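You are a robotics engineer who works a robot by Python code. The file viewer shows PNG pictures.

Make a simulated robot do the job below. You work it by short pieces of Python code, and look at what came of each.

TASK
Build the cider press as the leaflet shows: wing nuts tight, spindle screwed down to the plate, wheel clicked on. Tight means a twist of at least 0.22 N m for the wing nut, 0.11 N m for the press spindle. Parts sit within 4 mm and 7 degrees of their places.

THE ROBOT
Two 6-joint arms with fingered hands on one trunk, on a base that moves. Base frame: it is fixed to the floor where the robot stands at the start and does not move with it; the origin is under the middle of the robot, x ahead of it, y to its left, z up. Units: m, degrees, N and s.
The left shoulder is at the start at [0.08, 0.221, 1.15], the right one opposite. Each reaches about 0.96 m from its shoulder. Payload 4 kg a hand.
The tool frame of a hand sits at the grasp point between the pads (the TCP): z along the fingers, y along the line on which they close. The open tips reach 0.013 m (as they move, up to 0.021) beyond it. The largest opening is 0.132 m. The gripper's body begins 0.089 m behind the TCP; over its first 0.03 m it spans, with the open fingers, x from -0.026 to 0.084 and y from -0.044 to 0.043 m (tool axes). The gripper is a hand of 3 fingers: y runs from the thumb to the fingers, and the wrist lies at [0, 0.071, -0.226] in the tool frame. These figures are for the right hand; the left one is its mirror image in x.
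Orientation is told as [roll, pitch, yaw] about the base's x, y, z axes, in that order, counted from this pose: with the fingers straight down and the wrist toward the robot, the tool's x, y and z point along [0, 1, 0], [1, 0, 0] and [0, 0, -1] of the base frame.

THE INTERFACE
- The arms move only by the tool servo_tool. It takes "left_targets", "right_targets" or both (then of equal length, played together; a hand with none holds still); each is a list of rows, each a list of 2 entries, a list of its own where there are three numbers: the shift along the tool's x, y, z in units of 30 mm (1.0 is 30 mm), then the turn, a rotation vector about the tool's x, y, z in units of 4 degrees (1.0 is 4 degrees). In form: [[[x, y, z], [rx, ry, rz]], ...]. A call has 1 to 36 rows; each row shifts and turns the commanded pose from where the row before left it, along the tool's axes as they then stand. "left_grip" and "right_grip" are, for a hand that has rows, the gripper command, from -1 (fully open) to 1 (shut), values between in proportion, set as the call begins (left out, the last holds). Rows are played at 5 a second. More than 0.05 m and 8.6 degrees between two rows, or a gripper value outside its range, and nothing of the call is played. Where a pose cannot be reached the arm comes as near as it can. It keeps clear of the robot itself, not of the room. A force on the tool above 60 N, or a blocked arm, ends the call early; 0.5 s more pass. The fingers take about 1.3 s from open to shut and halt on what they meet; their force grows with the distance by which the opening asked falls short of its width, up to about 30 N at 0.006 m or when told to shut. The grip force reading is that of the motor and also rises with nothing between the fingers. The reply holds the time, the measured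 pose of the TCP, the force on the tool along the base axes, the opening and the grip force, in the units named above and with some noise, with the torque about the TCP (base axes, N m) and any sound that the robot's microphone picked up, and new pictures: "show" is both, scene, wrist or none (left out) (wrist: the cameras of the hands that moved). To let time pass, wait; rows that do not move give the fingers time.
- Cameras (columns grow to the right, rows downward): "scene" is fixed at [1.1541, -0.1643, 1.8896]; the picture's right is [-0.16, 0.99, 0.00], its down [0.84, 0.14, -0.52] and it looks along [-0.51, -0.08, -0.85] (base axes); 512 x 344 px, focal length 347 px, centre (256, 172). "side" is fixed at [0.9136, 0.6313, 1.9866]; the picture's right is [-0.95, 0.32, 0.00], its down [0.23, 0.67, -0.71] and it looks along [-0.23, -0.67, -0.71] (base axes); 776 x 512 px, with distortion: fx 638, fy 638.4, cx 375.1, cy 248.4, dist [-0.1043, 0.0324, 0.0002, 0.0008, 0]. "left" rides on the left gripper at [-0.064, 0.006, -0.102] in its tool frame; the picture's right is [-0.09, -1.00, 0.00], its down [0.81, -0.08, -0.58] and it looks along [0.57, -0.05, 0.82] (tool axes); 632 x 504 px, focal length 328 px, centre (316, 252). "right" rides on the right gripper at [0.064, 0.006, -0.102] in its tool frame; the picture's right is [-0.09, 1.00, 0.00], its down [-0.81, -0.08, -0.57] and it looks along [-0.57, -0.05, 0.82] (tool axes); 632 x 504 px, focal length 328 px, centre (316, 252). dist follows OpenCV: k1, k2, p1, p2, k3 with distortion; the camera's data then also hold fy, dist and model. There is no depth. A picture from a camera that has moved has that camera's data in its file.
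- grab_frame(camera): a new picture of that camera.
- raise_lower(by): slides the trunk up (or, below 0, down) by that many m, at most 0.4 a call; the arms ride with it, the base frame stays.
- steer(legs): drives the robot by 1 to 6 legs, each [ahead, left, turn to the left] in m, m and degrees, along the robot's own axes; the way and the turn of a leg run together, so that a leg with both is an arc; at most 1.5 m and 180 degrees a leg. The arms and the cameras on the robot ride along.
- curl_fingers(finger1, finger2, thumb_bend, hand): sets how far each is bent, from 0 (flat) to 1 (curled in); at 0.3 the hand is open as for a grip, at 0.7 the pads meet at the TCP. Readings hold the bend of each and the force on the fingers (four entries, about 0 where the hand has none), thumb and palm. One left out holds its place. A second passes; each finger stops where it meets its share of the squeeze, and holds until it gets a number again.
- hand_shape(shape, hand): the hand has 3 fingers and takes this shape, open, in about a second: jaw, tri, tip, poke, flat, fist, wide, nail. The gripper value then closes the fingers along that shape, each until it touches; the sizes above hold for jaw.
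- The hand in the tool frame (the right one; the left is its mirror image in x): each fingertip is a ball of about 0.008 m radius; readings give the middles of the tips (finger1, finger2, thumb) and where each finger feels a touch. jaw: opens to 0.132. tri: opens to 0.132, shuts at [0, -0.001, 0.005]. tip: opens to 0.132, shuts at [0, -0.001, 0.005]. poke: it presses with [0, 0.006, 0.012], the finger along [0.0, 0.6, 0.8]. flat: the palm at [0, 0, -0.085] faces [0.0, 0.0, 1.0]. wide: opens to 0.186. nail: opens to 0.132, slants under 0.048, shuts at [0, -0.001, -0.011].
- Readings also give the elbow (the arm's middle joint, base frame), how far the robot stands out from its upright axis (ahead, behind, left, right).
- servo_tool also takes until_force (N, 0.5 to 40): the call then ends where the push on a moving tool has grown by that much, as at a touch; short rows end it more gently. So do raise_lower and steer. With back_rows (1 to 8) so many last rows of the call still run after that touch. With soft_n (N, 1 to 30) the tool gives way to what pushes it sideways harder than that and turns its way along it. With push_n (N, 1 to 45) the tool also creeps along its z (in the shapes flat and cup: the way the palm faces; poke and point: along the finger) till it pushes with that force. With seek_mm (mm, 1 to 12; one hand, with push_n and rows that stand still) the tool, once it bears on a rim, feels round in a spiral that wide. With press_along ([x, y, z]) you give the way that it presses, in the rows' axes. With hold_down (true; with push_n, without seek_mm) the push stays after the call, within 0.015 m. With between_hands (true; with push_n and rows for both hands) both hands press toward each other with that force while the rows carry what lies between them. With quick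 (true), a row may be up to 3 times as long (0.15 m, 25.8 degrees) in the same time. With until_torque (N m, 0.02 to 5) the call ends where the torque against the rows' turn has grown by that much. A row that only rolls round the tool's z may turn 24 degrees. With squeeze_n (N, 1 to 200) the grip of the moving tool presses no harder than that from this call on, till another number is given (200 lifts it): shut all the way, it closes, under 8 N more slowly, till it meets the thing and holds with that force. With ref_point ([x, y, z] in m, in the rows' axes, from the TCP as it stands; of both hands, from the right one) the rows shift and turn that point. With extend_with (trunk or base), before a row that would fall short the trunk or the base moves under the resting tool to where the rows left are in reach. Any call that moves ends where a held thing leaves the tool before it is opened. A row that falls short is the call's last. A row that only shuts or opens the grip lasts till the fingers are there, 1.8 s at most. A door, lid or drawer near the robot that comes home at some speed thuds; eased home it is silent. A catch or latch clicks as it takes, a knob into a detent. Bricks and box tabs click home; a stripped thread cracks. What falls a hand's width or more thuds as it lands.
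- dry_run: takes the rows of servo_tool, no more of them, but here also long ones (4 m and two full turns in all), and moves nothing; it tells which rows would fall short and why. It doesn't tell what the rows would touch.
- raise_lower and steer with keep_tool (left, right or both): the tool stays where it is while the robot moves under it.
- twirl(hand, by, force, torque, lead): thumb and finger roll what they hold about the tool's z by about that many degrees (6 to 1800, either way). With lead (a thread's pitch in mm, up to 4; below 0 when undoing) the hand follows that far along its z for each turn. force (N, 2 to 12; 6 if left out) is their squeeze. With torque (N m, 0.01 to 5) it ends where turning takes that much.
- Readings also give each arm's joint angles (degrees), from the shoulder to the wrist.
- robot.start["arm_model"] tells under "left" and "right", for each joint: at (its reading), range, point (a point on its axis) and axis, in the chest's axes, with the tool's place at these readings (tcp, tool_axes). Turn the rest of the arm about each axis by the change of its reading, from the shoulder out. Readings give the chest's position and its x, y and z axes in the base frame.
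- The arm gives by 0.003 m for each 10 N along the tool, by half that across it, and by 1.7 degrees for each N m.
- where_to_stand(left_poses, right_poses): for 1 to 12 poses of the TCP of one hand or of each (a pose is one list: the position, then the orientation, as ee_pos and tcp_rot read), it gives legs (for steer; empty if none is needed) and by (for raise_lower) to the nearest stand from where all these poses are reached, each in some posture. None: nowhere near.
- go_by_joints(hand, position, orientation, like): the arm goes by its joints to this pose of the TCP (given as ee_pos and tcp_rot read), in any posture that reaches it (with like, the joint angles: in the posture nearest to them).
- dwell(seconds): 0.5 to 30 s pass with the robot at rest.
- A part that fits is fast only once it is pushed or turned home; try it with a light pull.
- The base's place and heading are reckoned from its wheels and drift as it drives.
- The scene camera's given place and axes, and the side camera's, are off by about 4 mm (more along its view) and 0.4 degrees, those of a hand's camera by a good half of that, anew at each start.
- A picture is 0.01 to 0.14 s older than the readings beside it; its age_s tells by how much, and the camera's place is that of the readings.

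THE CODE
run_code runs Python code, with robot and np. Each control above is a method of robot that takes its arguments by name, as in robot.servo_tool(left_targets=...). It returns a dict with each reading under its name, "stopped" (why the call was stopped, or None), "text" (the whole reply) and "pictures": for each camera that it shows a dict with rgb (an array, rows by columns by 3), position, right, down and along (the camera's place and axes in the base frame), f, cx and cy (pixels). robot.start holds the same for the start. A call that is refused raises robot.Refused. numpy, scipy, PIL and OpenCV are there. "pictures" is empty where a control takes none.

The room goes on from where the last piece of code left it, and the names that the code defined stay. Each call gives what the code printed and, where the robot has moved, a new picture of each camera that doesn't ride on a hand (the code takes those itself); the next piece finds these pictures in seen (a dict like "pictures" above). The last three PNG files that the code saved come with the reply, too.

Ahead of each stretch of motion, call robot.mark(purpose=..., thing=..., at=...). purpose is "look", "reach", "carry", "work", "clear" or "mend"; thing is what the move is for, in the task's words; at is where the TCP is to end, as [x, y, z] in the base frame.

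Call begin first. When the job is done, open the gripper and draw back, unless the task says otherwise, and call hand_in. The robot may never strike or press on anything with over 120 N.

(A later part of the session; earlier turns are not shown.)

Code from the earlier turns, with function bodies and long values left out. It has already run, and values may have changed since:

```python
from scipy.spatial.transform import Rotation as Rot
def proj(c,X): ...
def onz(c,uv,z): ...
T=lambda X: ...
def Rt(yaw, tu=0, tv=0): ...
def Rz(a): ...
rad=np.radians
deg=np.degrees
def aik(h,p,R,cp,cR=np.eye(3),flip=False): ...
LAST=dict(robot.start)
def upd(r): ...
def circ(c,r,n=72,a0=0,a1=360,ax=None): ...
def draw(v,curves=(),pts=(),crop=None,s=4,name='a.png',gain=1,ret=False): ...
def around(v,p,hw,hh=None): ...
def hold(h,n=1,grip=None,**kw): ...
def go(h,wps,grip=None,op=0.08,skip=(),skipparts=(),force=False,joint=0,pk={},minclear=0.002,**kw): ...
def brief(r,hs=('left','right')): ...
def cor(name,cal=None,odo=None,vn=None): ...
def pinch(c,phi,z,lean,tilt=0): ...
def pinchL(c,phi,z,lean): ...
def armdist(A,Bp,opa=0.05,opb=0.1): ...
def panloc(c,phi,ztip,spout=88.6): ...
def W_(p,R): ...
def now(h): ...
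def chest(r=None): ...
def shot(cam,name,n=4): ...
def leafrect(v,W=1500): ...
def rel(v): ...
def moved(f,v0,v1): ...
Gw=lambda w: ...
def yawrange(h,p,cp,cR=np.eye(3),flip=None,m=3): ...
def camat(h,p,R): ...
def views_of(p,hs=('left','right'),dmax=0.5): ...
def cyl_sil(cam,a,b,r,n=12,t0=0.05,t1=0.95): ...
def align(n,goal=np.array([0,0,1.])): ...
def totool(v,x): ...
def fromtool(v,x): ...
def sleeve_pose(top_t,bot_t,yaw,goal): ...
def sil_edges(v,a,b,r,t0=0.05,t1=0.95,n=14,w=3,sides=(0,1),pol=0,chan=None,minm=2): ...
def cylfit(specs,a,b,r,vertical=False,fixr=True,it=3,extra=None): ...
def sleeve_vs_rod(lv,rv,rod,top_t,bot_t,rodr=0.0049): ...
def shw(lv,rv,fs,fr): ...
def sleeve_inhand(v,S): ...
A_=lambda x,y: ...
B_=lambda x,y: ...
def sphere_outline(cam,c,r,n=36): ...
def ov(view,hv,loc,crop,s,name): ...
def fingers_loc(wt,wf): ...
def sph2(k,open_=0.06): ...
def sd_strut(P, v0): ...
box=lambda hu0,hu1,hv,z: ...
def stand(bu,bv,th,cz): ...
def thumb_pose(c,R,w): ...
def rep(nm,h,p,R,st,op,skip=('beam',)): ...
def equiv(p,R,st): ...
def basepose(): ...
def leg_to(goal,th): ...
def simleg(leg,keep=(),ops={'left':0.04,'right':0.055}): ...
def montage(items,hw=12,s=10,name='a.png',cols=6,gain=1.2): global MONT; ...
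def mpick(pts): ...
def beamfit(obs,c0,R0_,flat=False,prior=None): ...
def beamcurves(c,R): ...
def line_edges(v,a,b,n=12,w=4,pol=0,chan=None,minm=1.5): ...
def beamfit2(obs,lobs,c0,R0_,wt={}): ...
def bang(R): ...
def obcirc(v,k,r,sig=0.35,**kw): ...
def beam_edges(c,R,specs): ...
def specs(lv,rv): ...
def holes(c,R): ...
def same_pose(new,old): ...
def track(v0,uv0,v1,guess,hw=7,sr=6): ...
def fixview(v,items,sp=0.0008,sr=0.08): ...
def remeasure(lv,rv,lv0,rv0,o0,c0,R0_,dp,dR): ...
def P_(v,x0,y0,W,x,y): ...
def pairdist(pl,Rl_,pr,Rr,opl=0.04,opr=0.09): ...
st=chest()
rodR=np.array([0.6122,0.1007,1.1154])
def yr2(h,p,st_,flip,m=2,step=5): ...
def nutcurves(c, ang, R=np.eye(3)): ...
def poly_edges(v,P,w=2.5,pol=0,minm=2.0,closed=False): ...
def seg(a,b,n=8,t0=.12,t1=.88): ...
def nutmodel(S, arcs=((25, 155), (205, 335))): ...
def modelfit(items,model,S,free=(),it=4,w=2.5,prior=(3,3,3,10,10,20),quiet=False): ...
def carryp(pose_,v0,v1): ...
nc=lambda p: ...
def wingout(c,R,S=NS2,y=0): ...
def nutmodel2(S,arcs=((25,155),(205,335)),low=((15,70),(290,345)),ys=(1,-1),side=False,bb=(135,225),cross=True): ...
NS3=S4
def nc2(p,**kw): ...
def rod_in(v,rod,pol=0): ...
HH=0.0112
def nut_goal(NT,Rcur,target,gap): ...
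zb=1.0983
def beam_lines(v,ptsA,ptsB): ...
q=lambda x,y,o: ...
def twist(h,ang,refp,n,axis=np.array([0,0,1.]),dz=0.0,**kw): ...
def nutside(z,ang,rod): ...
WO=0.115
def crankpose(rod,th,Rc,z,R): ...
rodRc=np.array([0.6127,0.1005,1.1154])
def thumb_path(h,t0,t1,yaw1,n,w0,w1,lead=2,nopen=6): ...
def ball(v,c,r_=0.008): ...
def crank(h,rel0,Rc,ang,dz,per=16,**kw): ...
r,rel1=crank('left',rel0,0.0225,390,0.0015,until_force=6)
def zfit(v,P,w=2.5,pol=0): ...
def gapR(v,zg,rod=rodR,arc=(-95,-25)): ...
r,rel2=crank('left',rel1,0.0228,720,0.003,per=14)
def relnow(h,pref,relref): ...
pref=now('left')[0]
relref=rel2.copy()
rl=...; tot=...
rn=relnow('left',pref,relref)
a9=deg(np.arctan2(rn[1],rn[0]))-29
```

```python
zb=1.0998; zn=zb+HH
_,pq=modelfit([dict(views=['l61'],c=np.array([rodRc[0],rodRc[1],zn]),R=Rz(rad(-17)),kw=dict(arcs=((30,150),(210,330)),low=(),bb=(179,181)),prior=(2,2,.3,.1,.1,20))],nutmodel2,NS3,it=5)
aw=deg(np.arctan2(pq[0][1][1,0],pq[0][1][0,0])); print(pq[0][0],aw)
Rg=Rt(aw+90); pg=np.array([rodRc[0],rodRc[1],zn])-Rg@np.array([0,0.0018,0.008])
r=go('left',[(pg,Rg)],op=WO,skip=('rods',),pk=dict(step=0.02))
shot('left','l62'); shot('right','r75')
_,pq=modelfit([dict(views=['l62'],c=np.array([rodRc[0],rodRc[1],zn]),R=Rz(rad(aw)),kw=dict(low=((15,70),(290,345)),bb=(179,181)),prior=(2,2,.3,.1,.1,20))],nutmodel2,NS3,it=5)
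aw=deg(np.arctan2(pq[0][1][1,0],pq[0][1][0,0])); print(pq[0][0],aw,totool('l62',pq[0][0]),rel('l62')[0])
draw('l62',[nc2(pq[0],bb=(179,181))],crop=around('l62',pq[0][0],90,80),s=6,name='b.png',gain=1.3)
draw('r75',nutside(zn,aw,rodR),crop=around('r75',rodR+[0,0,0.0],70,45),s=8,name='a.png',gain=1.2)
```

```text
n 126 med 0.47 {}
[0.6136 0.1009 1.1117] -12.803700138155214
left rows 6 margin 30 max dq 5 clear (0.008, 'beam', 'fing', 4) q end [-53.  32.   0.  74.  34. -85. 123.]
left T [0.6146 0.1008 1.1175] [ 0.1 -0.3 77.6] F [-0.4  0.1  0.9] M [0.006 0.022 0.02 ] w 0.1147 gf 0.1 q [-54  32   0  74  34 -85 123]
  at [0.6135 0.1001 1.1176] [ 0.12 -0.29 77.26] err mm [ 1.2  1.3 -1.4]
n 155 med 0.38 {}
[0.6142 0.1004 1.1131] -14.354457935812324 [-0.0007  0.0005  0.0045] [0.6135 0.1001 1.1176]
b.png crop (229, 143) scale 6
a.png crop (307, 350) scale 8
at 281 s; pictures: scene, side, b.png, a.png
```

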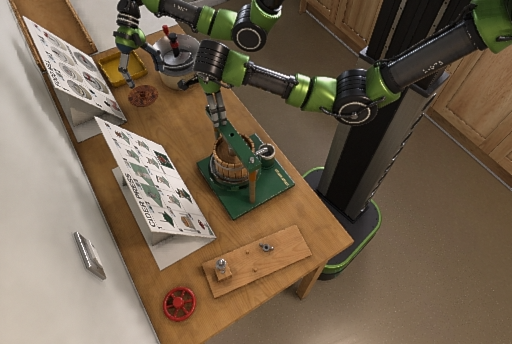

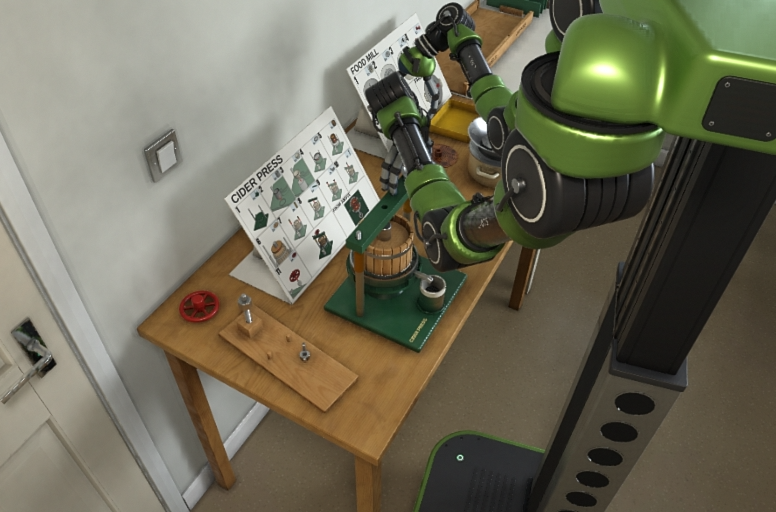

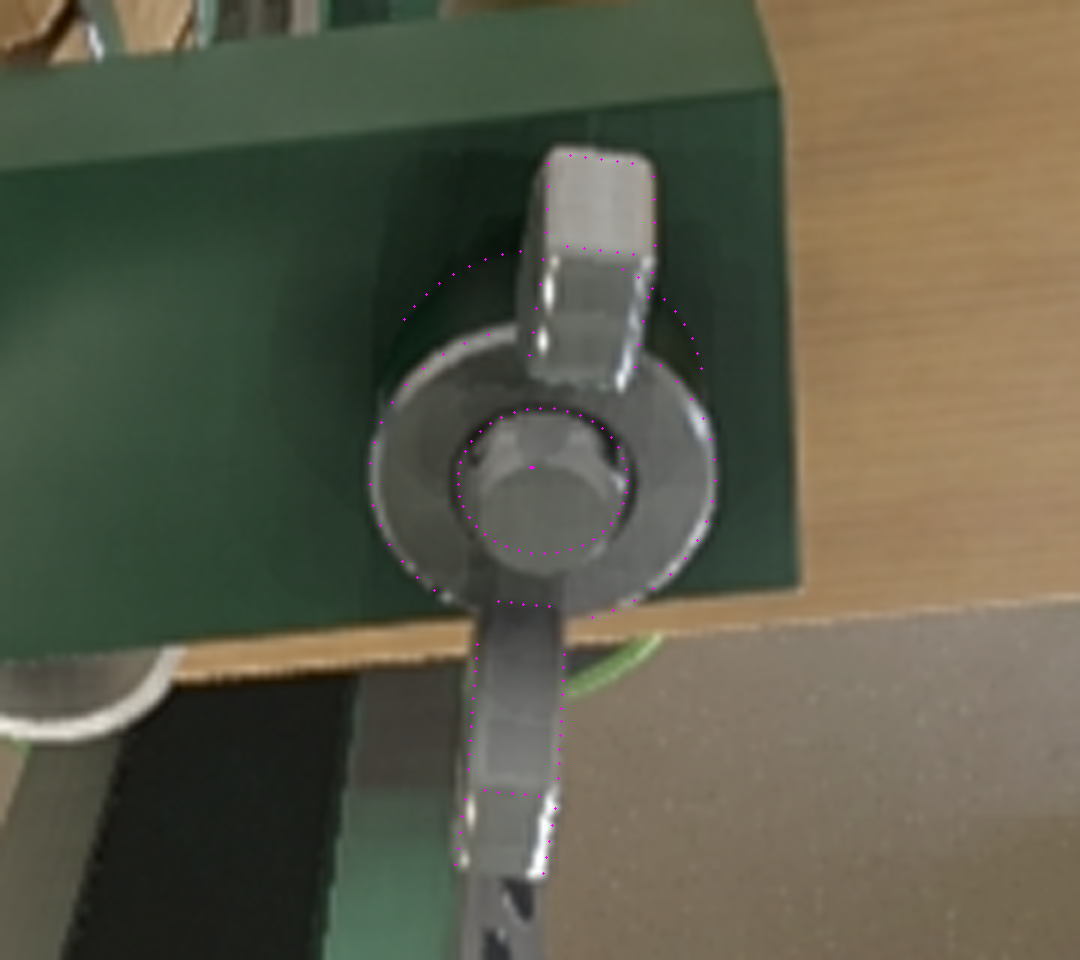

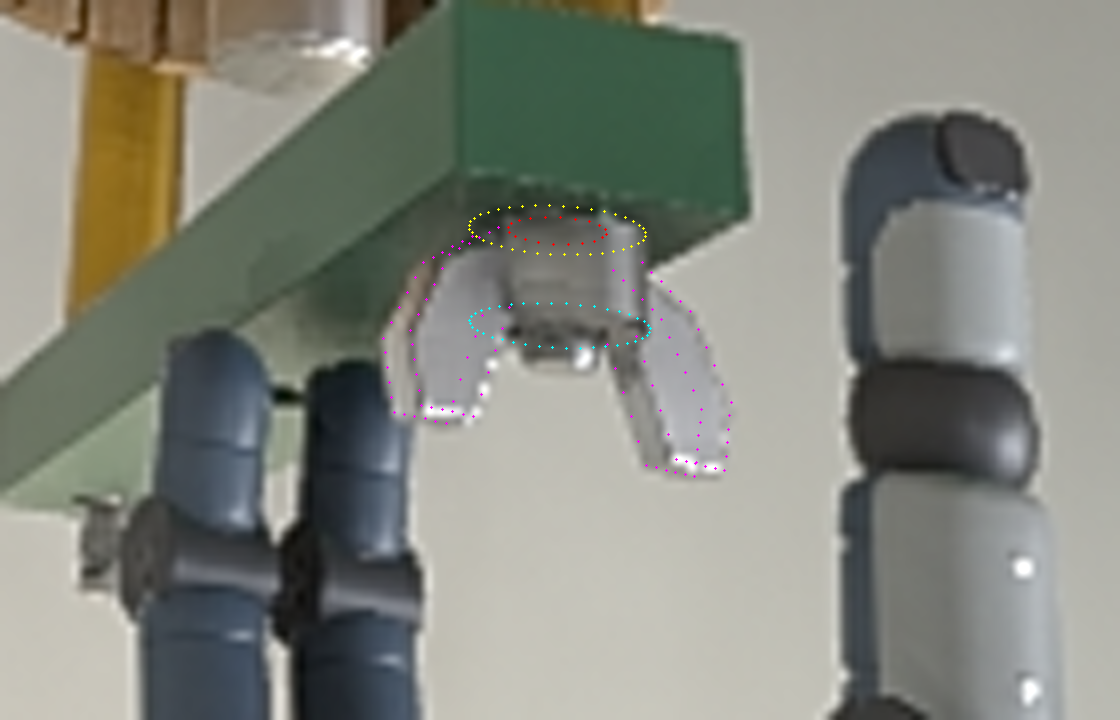

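```python
rows=[[[0.0003/0.03,-0.0013/0.03,0.0012/0.03],[0,0,1.3/4]]]+[[[0,0,0],[0,0,0]]]*8
r=upd(robot.servo_tool(left_targets=rows,left_grip=1.0,squeeze_n=26,soft_n=2)); brief(r,('left',))
print(T(r['left_mean force']),r['left_finger forces'],r['left_fingertips'],r['left_touch'])
shot('left','l63'); shot('right','r76')
draw('l63',[],crop=(207,124,427,324),s=5,name='b.png',gain=1.4)
draw('r76',[],crop=around('r76',rodR+[0,0,0.0],44,38),s=12,name='a.png',gain=1.2)
```

```text
left T [0.6137 0.1009 1.1173] [ 0.1 -0.3 76. ] F [ 0.8 -0.8 -0.9] M [-0.001  0.014  0.01 ] w 0.0446 gf 0.1 q [-54  32   0  74  34 -85 122]
Traceback (most recent call last):
  File "code188", line 3, in <module>
    print(T(r['left_mean force']),r['left_finger forces'],r['left_fingertips'],r['left_touch'])
                                                                               ~^^^^^^^^^^^^^^
KeyError: 'left_touch'
at 284 s; pictures: scene, side
```

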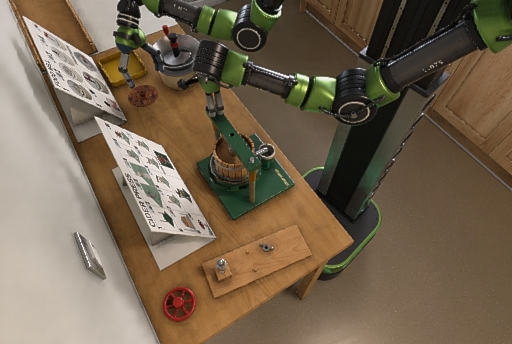

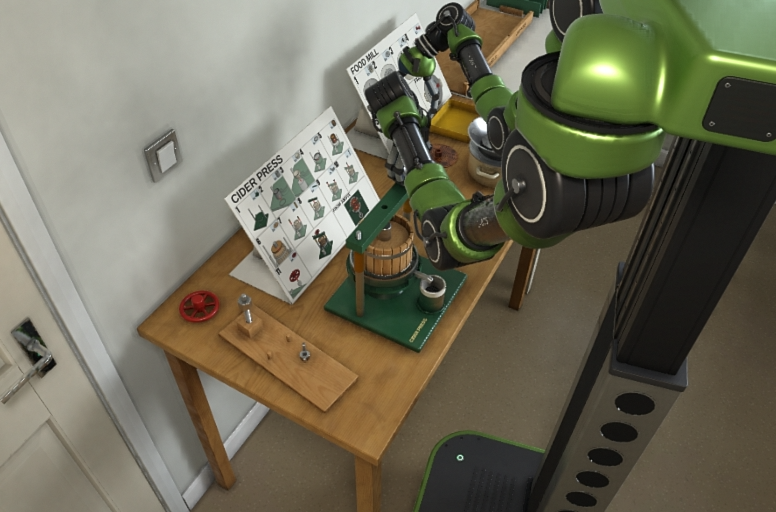

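```python
print(r['text'][:1200])
shot('left','l63'); shot('right','r76')
draw('l63',[],crop=(167,124,467,324),s=4,name='b.png',gain=1.4)
draw('r76',[],crop=around('r76',rodR+[0,0,0.0],54,38),s=10,name='a.png',gain=1.2)
```

```text
clock: 283.7
left_ee_pos: [0.4822, -0.3928, 1.1173]
left_tcp_rot: [0.1, -0.3, 27.5]
left_contact_force: [-0.1, -1.1, -0.9]
left_mean force: [-0.05, 0.07, 0.04]
left_moment: [0.01, 0.01, 0.01]
left_width: 0.0446
left_finger_force: 0.1
left_shape: jaw
left_bend: [0.57, 0.57, 0.56]
left_finger forces: [0.0, 0.0, 0.1, 0.0, 0.0, 0.0]
left_fingertips: [[-0.0125, 0.0292, 0.0055], [0.0129, 0.0289, 0.0048], [-0.0001, -0.0321, 0.0046]]
left_joint angles: [-53.6, 32.2, 0.0, 73.7, 34.4, -85.4, 121.8]
left_elbow: [0.5502, -0.0179, 1.2868]
right_ee_pos: [0.3936, -0.6278, 1.1214]
right_tcp_rot: [-19.0, 6.5, 150.8]
right_contact_force: [0.5, -0.1, 0.1]
right_mean force: [-0.15, 0.08, -0.07]
right_moment: [-0.01, -0.01, -0.01]
right_width: 0.0924
right_finger_force: 0.1
right_shape: wide
right_bend: [0.42, 0.42, 0.42]
right_finger forces: [0.0, 0.0, 0.0, 0.1, 0.0, 0.0]
right_fingertips: [[0.0112, 0.0533, 0.0047], [-0.0117, 0.054, 0.0049], [0.0, -0.0555, 0.0048]]
right_joint angles: [53.8, 20.8, 0.0, 89.0, -130.9, 95.8, -44.2]
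right_elbow: [0.2808, -0.3067, 1.2488]
left joints allow a turn about the tool's z of: [60.0, -40.0]
trunk travel left (down, up): [-0.837, 0.003]
robot x, y, heading: [0.354,
b.png crop (167, 124) scale 4
a.png crop (322, 357) scale 10
at 285 s; pictures: b.png, a.png
```

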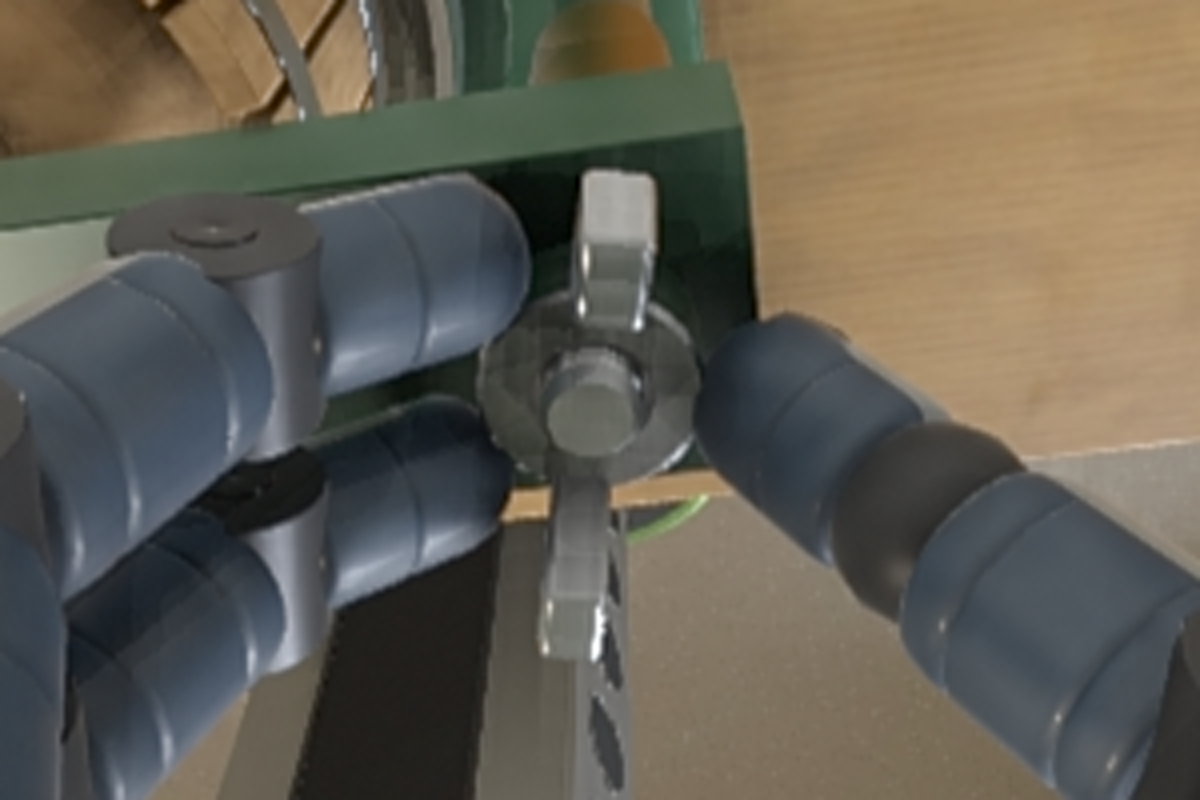

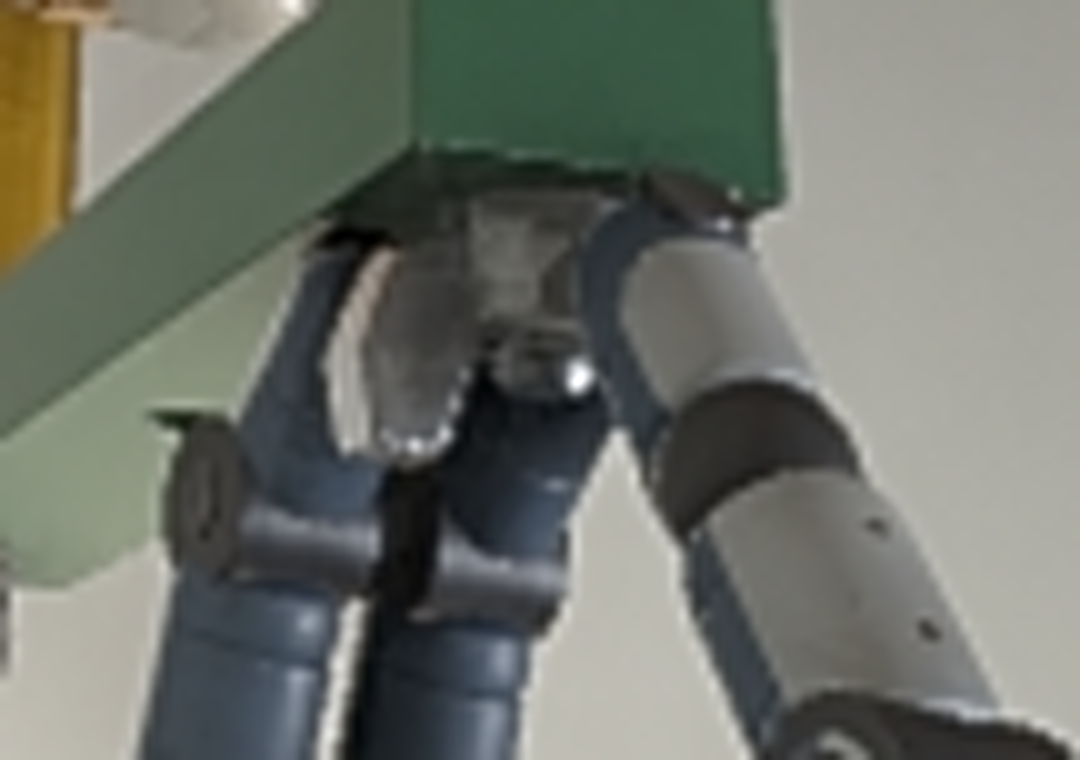

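```python
r=hold('left',4,soft_n=2)
print(T(r['left_mean force']),r['left_finger forces'],r['left_fingertips'],r.get('left_touch'))
shot('left','l63'); shot('right','r76')
draw('l63',[],crop=(207,124,427,324),s=5,name='b.png',gain=1.4)
draw('r76',[],crop=around('r76',rodR+[0,0,0.0],54,38),s=10,name='a.png',gain=1.2)
```

```text
left T [0.6127 0.0996 1.1157] [ 0.2 -0.4 76.1] F [-2.5 -1.4  0.1] M [ 0.037 -0.033  0.04 ] w 0.0151 gf 26.0 q [-54  32   0  74  34 -85 122]
[-0.9245 -1.6788  0.2   ] [12.3, 10.4, 0.0, 0.2, 23.0, 0.1] [[-0.0121, 0.0152, 0.0048], [0.0124, 0.012, 0.0045], [0.0004, -0.0159, 0.0034]] [[-0.0081, 0.0094, 0.0041], [0.0063, 0.0088, 0.0042], [-0.0009, -0.0085, 0.0036]]
b.png crop (207, 124) scale 5
a.png crop (322, 357) scale 10
at 286 s; pictures: scene, side, b.png, a.png
```

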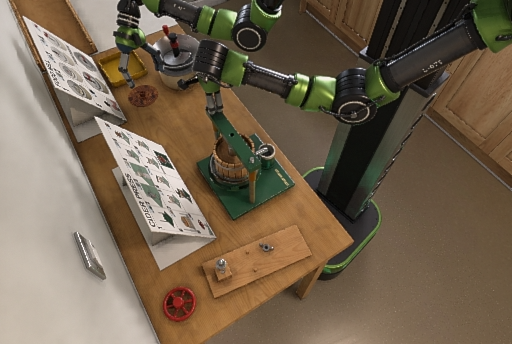

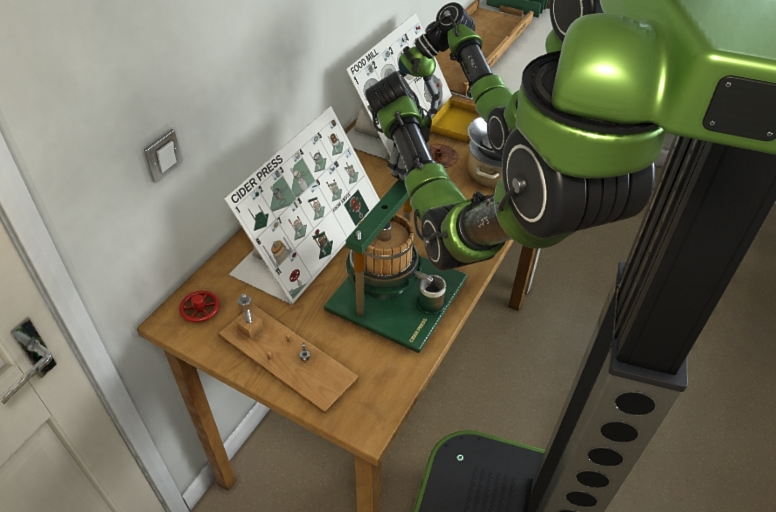

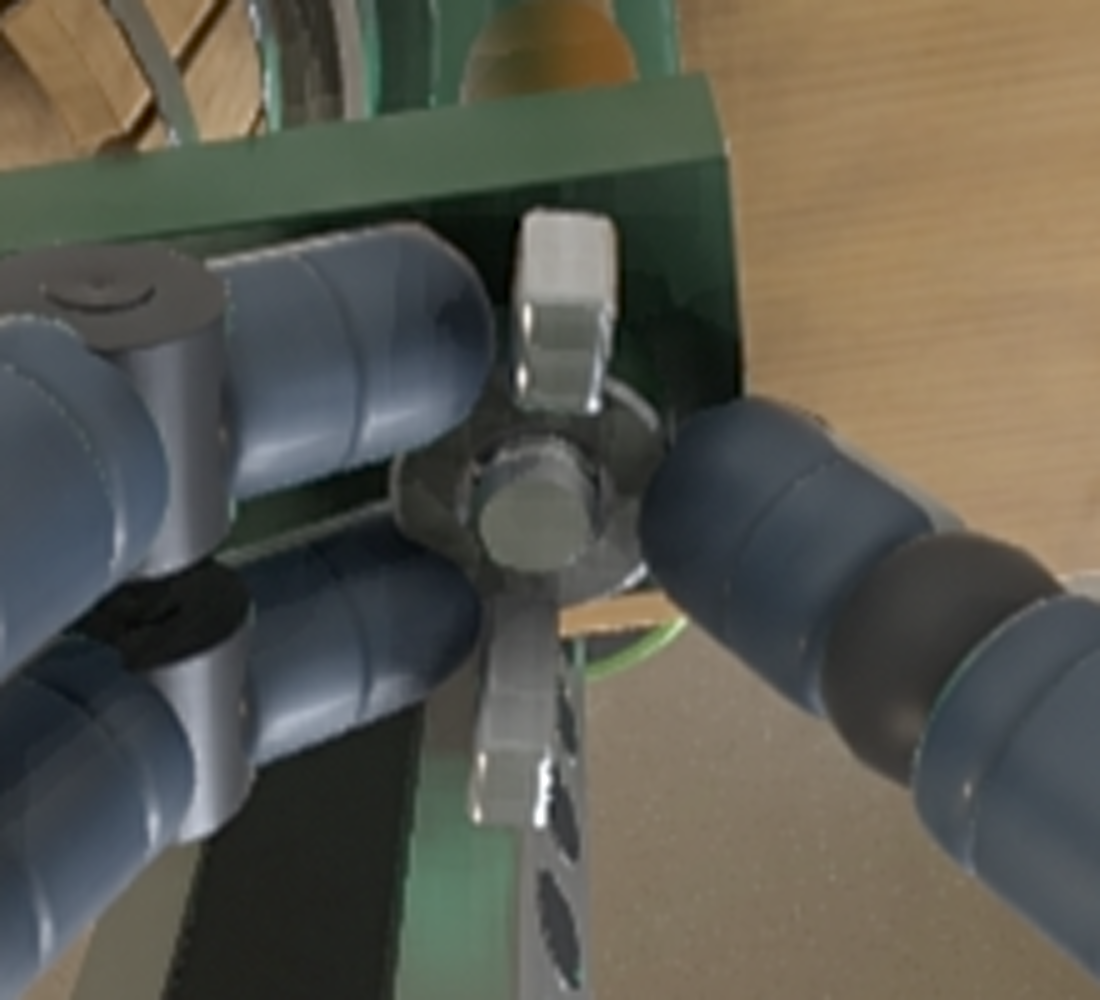

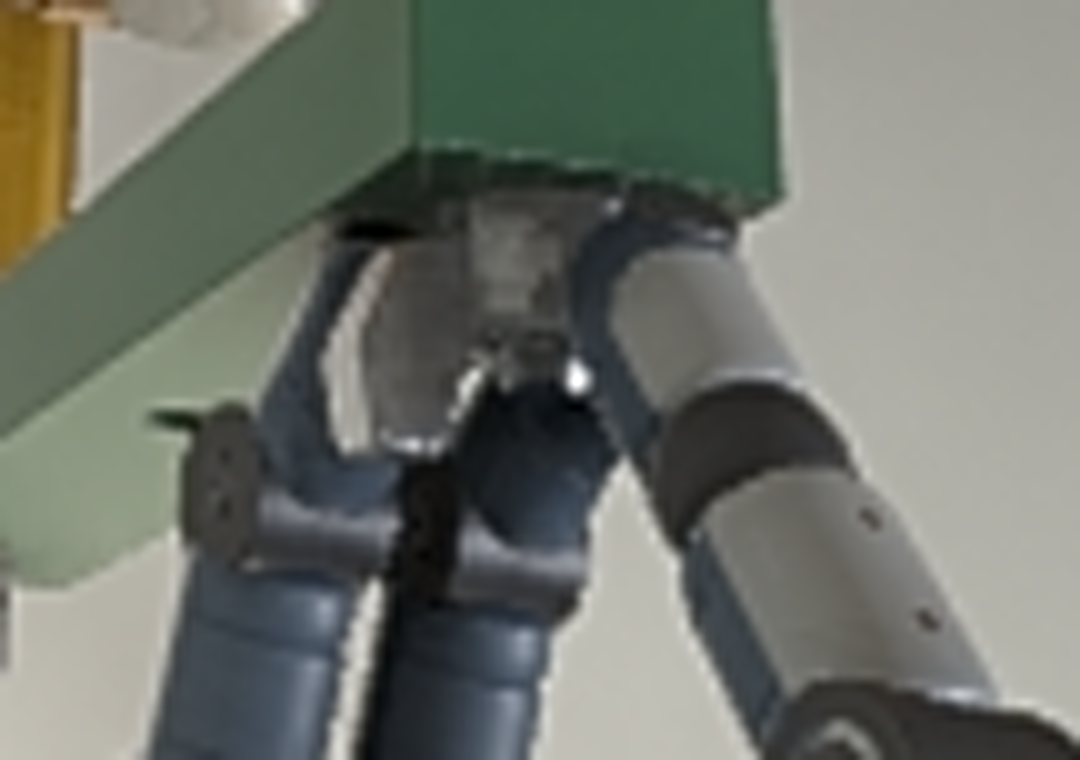

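```python
r=twist('left',50,[-0.0003,0.003,0.005],20,until_torque=0.27)
def meanM(h,n=4,sec=None):
    out=[]
    for i in range(n):
        rr=upd(robot.servo_tool(**{h+'_targets':[[[0,0,0],[0,0,0]]]})); out.append(np.r_[T(rr[h+'_contact_force']),T(rr[h+'_moment'])])
    return np.array(out)
shot('left','l64'); shot('right','r77')
draw('l64',[],crop=(207,124,427,324),s=5,name='b.png',gain=1.4)
draw('r77',[],crop=around('r77',rodR+[0,0,0.0],54,38),s=10,name='a.png',gain=1.2)
```

```text
STOPPED: stopped in row 16 (left hand): the torque grew by the amount asked; the commanded pose is now the measured one
left T [0.6105 0.1025 1.1158] [-0.1 -0.6 38.4] F [-1.9 -0.2  0.1] M [ 0.052 -0.032  0.21 ] w 0.0159 gf 25.7 q [ -53   40    0   61   40 -104   89]
[14.4, 11.0, 0.1, 0.0, 23.3, 0.0]
b.png crop (207, 124) scale 5
a.png crop (322, 357) scale 10
at 291 s; pictures: scene, side, b.png, a.png
```

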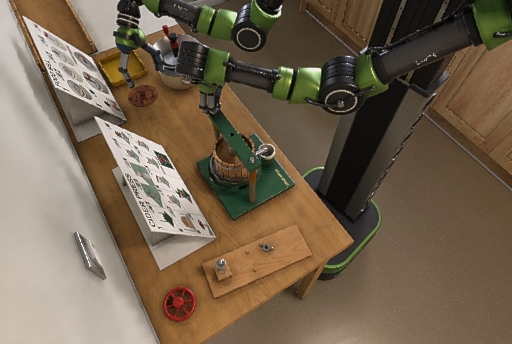

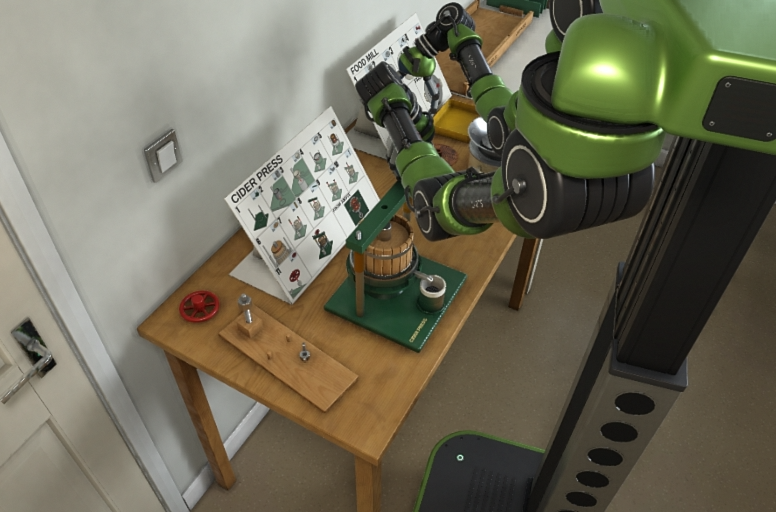

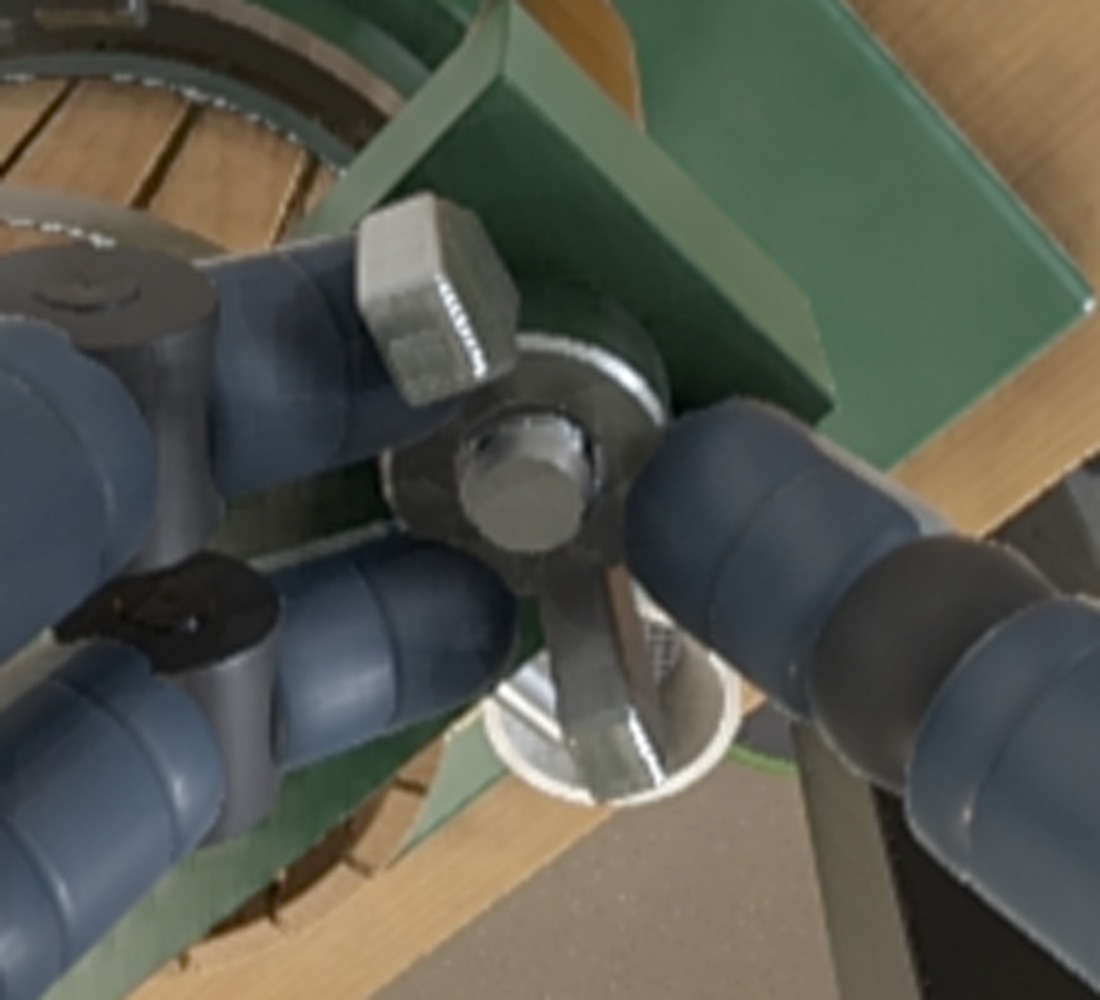

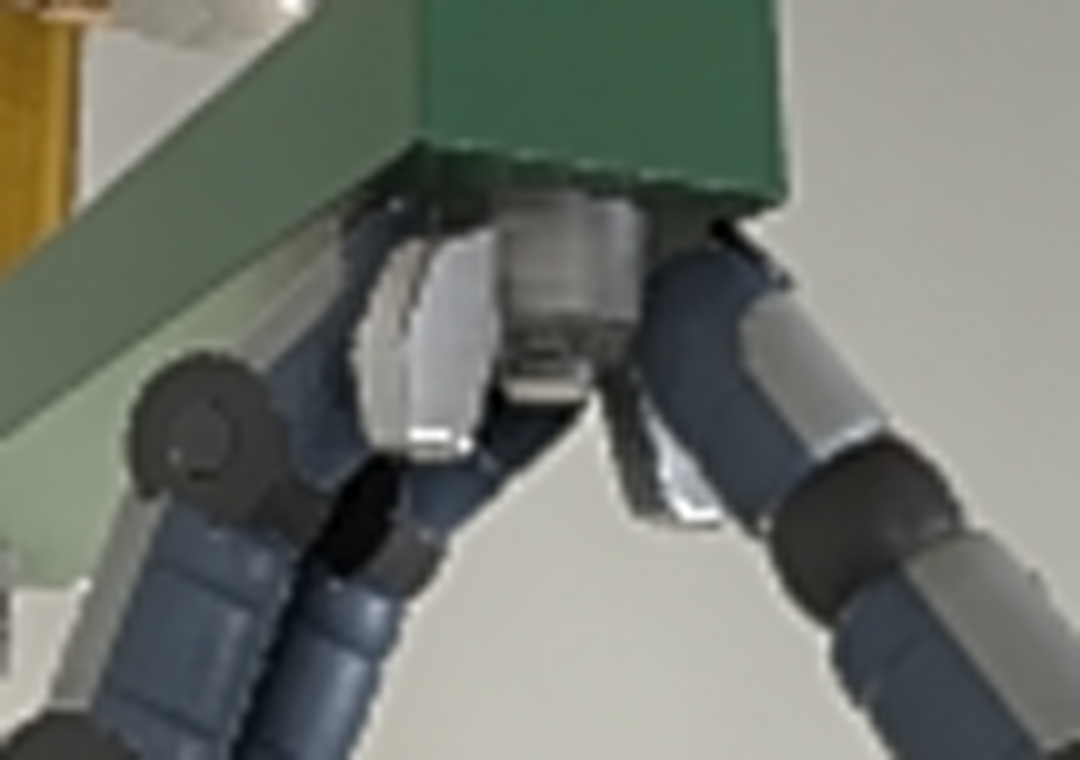

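```python
r=hold('left',1); m0=T(r['left_moment'])[2]; print(m0)
_,pq=modelfit([dict(views=['l64'],c=np.array([rodRc[0],rodRc[1],zn])+(rel('l64')[0]-np.array([0.6105,0.1025,1.1158])),R=Rz(rad(-23)),kw=dict(arcs=((270,340),),low=(),bb=(179,181)),prior=(2,2,.3,.1,.1,20))],nutmodel2,NS3,it=6,w=4)
print(pq[0][0],deg(np.arctan2(pq[0][1][1,0],pq[0][1][0,0])),totool('l64',pq[0][0]))
r=twist('left',14,[-0.0015,0.003,0.005],7,until_torque=max(0.34-m0,0.05))
shot('left','l65'); shot('right','r78')
draw('l65',[],crop=(207,124,427,324),s=5,name='b.png',gain=1.4)
draw('r78',[],crop=around('r77',rodR+[0,0,0.0],54,38),s=10,name='a.png',gain=1.2)
```

```text
left T [0.6103 0.1024 1.1158] [-0.1 -0.6 38.4] F [-0.7 -0.2  0.2] M [ 0.008 -0.021  0.23 ] w 0.0159 gf 25.9 q [ -53   40    0   61   40 -104   89]
0.23
n 80 med 0.49 {}
[0.6124 0.0976 1.1096] -17.06588104537072 [-0.0031  0.0004  0.0058]
left T [0.609  0.105  1.1158] [ 0.  -0.7 24.4] F [-5.1  5.  -0.4] M [ 0.022 -0.006  0.12 ] w 0.0131 gf 26.7 q [ -54   42    0   56   38 -111   77]
[18.7, 4.2, 0.0, 0.0, 21.3, 0.0]
b.png crop (207, 124) scale 5
a.png crop (322, 357) scale 10
at 295 s; pictures: scene, side, b.png, a.png
```

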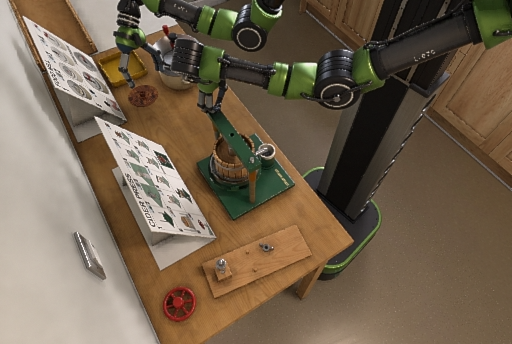

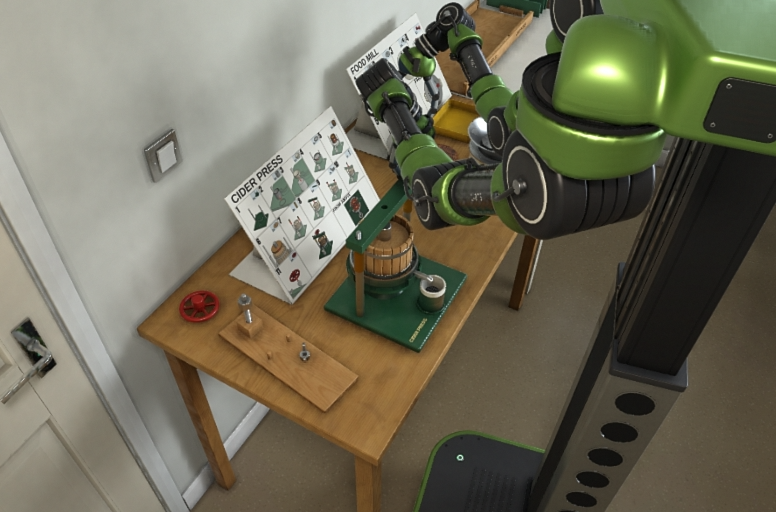

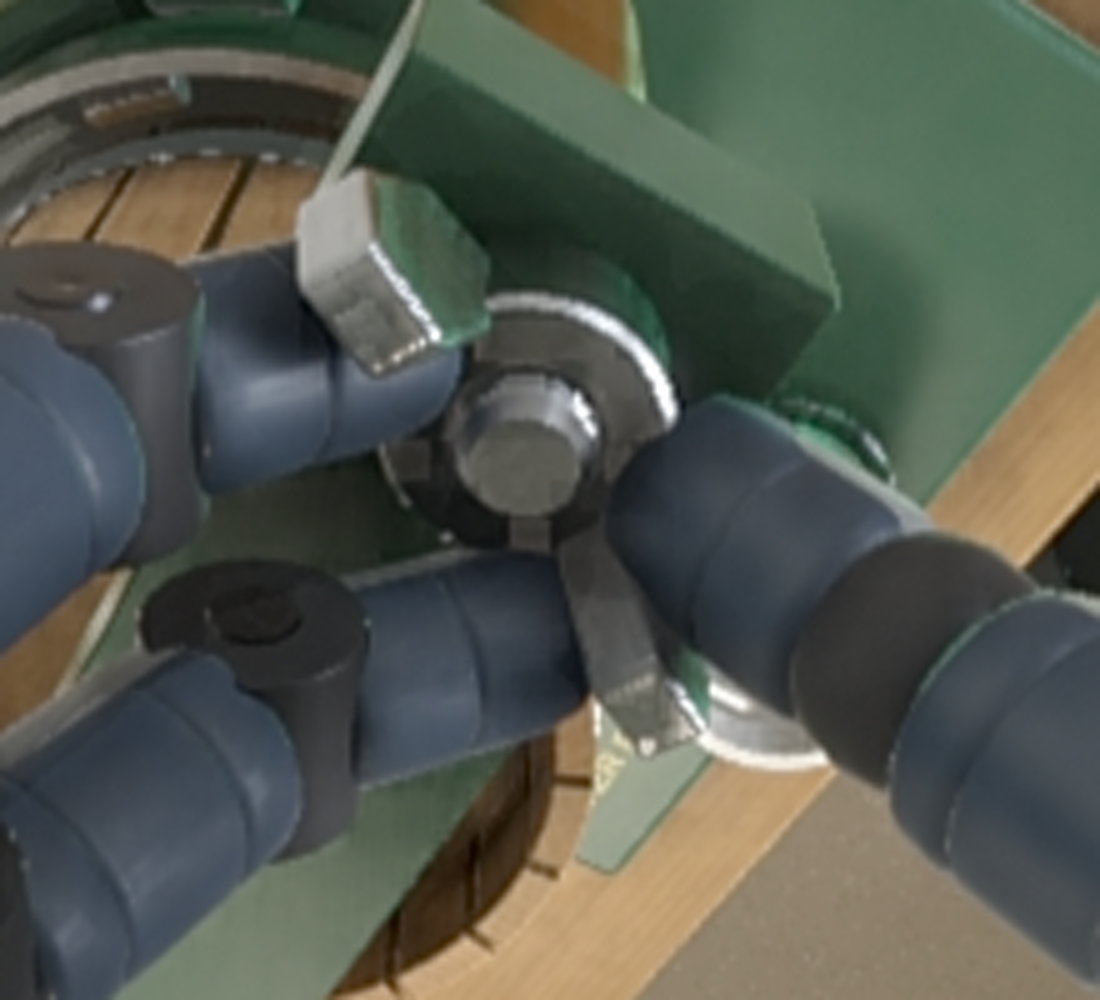

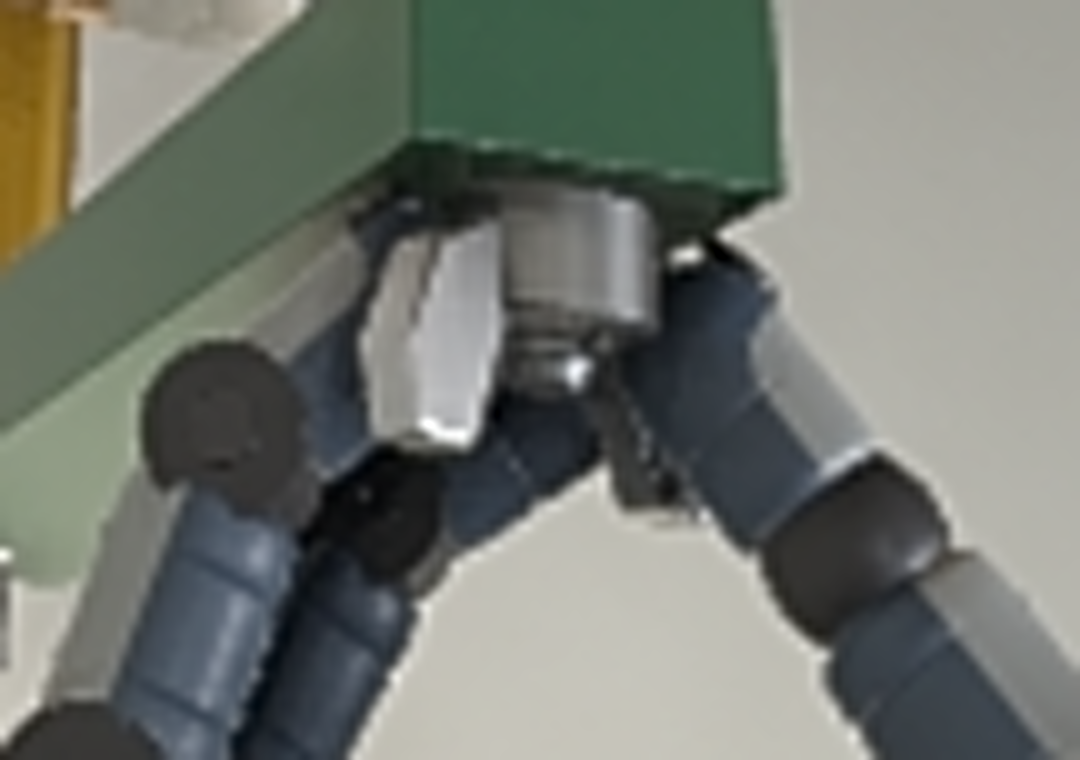

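```python
def wang(v,a,b,o,s,z):
    A_=onz(cor(v),(o[0]+a[0]/s,o[1]+a[1]/s),z); B_=onz(cor(v),(o[0]+b[0]/s,o[1]+b[1]/s),z); d=A_-B_
    return round(deg(np.arctan2(d[1],d[0])),1),np.linalg.norm(d).round(4),((A_+B_)/2).round(4), totool(v,(A_+B_)/2-[0,0,0.013]).round(4)
print(wang('l62',(589,319),(507,832),(229,143),6,zn+0.013))
print(wang('l63',(562,355),(513,785),(207,124),5,zn+0.013))
print(wang('l64',(424,342),(617,756),(207,124),5,zn+0.013))
print(wang('l65',(347,310),(653,716),(207,124),5,zn+0.013))
def shiftof(v0,v1,uv,hw=9): 
    q_,m=track(v0,np.array(uv,float),v1,np.array(uv,float),hw=hw,sr=4); return (q_-uv).round(2),m
for v in ('r75','r77','r78'):
    print(v,'base corner',shiftof('r66',v,(318,171)),'beam corner',shiftof('r66',v,(398,357),6),'basket',shiftof('r66',v,(330,310)),'leaflet',shiftof('r66',v,(240,140)))
```

```text
(np.float64(-14.3), np.float64(0.0363), array([0.6127, 0.1005, 1.124 ]), array([0.0008, 0.0002, 0.0066]))
(np.float64(-14.2), np.float64(0.0356), array([0.6137, 0.1002, 1.124 ]), array([-0.0005,  0.0023,  0.0049]))
(np.float64(-25.0), np.float64(0.0356), array([0.6141, 0.0995, 1.124 ]), array([-0.0026,  0.003 ,  0.0044]))
(np.float64(-27.5), np.float64(0.0378), array([0.6142, 0.1011, 1.124 ]), array([-0.0048,  0.0042,  0.0055]))
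r75 base corner (array([0.  , 0.25]), 0.99) beam corner (array([0.  , 0.25]), 1.0) basket (array([0.  , 0.25]), 0.98) leaflet (array([0. , 0.5]), 0.95)
r77 base corner (array([0.  , 0.25]), 0.99) beam corner (array([0., 0.]), 1.0) basket (array([0.  , 0.25]), 0.99) leaflet (array([0. , 0.5]), 0.95)
r78 base corner (array([ 0.  , -0.25]), 0.99) beam corner (array([-0.25, -0.25]), 1.0) basket (array([-0.25, -0.25]), 0.98) leaflet (array([ 0. , -0.5]), 0.9)
at 295 s; pictures: none, as the robot has not moved
```

```python
def pegpose(rod,zn,wing,rc=0.0165,d=0.0112,hgt=0.005,tilt=0,tdir=0,finger=-1):
    """thumb and finger behind opposite wings for a clockwise twist; returns p,R,opening"""
    D=np.hypot(rc,d); yaw=wing+deg(np.arctan2(d,rc))-finger*deg(np.arcsin(0.006/D)); wy=2*np.sqrt(D*D-0.006**2)-0.016
    R=Rot.from_rotvec(rad(tilt)*np.array([np.sin(rad(tdir)),-np.cos(rad(tdir)),0])).as_matrix()@Rt(yaw)
    cT=np.array([finger*0.006,-0.0003,0.0042]); return np.array([rod[0],rod[1],zn+hgt])-R@cT,R,wy,cT,yaw
for tilt in (0,6,9):
    pg,Rg,wy,cT,yw=pegpose(rodRc,zn,-26.5,tilt=tilt,tdir=-65); print(tilt,yw,wy,Rg[:,2])
    for a in (0,10,20):
        R_=Rz(rad(-a))@Rg; rep(f' twist {a}','left',pg+Rg@cT-R_@cT,R_,st,wy,skip=('rods',))
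print(pairdist(pg,Rg,*now('right'),0.02,0.092))
```

```text
0 25.178051357215455 0.0220362984529252 [ 0.  0. -1.]
 twist 0 [ -53   43    0   54   39 -111   77] 4 {'beam': (0.009, 'fing')}
 twist 10 [ -53   46    0   49   36 -115   67] 0 {'beam': (0.009, 'fing')}
 twist 20 [ -54   49    0   44   33 -118   57] -3 {'beam': (0.009, 'fing')}
6 25.178051357215455 0.0220362984529252 [ 0.0442 -0.0947 -0.9945]
 twist 0 [ -52   39    0   62   41 -109   75] 6 {'beam': (0.007, 'fing')}
 twist 10 [ -52   41    0   57   39 -114   66] 1 {'beam': (0.007, 'fing')}
 twist 20 [ -52   44    0   52   36 -118   56] -3 {'beam': (0.007, 'fing')}
9 25.178051357215455 0.0220362984529252 [ 0.0661 -0.1418 -0.9877]
 twist 0 [ -51   37    0   66   42 -109   74] 6 {'beam': (0.006, 'fing')}
 twist 10 [ -51   39    0   61   41 -113   65] 2 {'beam': (0.006, 'fing')}
 twist 20 [ -52   42    0   55   38 -118   55] -3 {'beam': (0.006, 'fing')}
(0.099, 'palm', 'elbow')
at 295 s; pictures: none, as the robot has not moved
```

```python
for tilt in (8,14):
  for td in range(0,360,30):
    pg,Rg,wy,cT,yw=pegpose(rodRc,zn,-26.5,tilt=tilt,tdir=td); ms=[]
    for a in (0,10,20):
        R_=Rz(rad(-a))@Rg; k=aik('left',pg+Rg@cT-R_@cT,R_,*st,False); ms.append(None if k is None else (round(k['m']),int(k['q'][3])))
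    print(tilt,td,ms)
print(LAST["left joints allow a turn about the tool's z of"])
print(robot.dry_run(left_targets=[[[0,0,0],[0,0,1.0]]]*6)['text'])
```

```text
8 0 [(6, 64), (1, 61), (-3, 58)]
8 30 [(5, 59), (1, 56), (-3, 54)]
8 60 [(4, 52), (0, 49), (-3, 46)]
8 90 [(4, 44), (1, 40), (-2, 36)]
8 120 [(5, 38), (2, 31), (2, 21)]
8 150 [(5, 36), (3, 26), None]
8 180 [(4, 40), (2, 29), None]
8 210 [(4, 47), (1, 38), (0, 25)]
8 240 [(5, 54), (0, 47), (-3, 38)]
8 270 [(6, 61), (1, 55), (-3, 48)]
8 300 [(6, 65), (1, 60), (-3, 55)]
8 330 [(6, 66), (2, 62), (-2, 58)]
14 0 [(7, 69), (3, 68), (-1, 66)]
14 30 [(5, 61), (1, 60), (-2, 60)]
14 60 [(4, 49), (1, 48), (-3, 47)]
14 90 [(6, 33), (4, 29), (1, 26)]
14 120 [None, None, None]
14 150 [None, None, None]
14 180 [(7, 20), None, None]
14 210 [(4, 40), (3, 24), None]
14 240 [(5, 54), (0, 44), (-2, 32)]
14 270 [(7, 64), (2, 58), (-3, 50)]
14 300 [(9, 71), (3, 66), (-1, 61)]
14 330 [(9, 73), (4, 70), (0, 66)]
[10.0, -100.0]
left hand would fall short: row 4, 5, 6 (row 4: joint 5 at its end (1 is at the shoulder); short by 0.001 m and 4.0 degrees; no clear posture reaches the last pose from here; it does with the base 0.45 m ahead and 0.0 to the left; it does with the tool turned by [-22.0, -20.0, 0.0] degrees about the base axes; with extend_with the robot looks for a place from which the rows are in reach)
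left fingertips at the last pose, as now bent (base frame): [[0.483, -0.409, 1.111], [0.492, -0.382, 1.115], [0.474, -0.38, 1.114]]
at 295 s; pictures: scene, side
```

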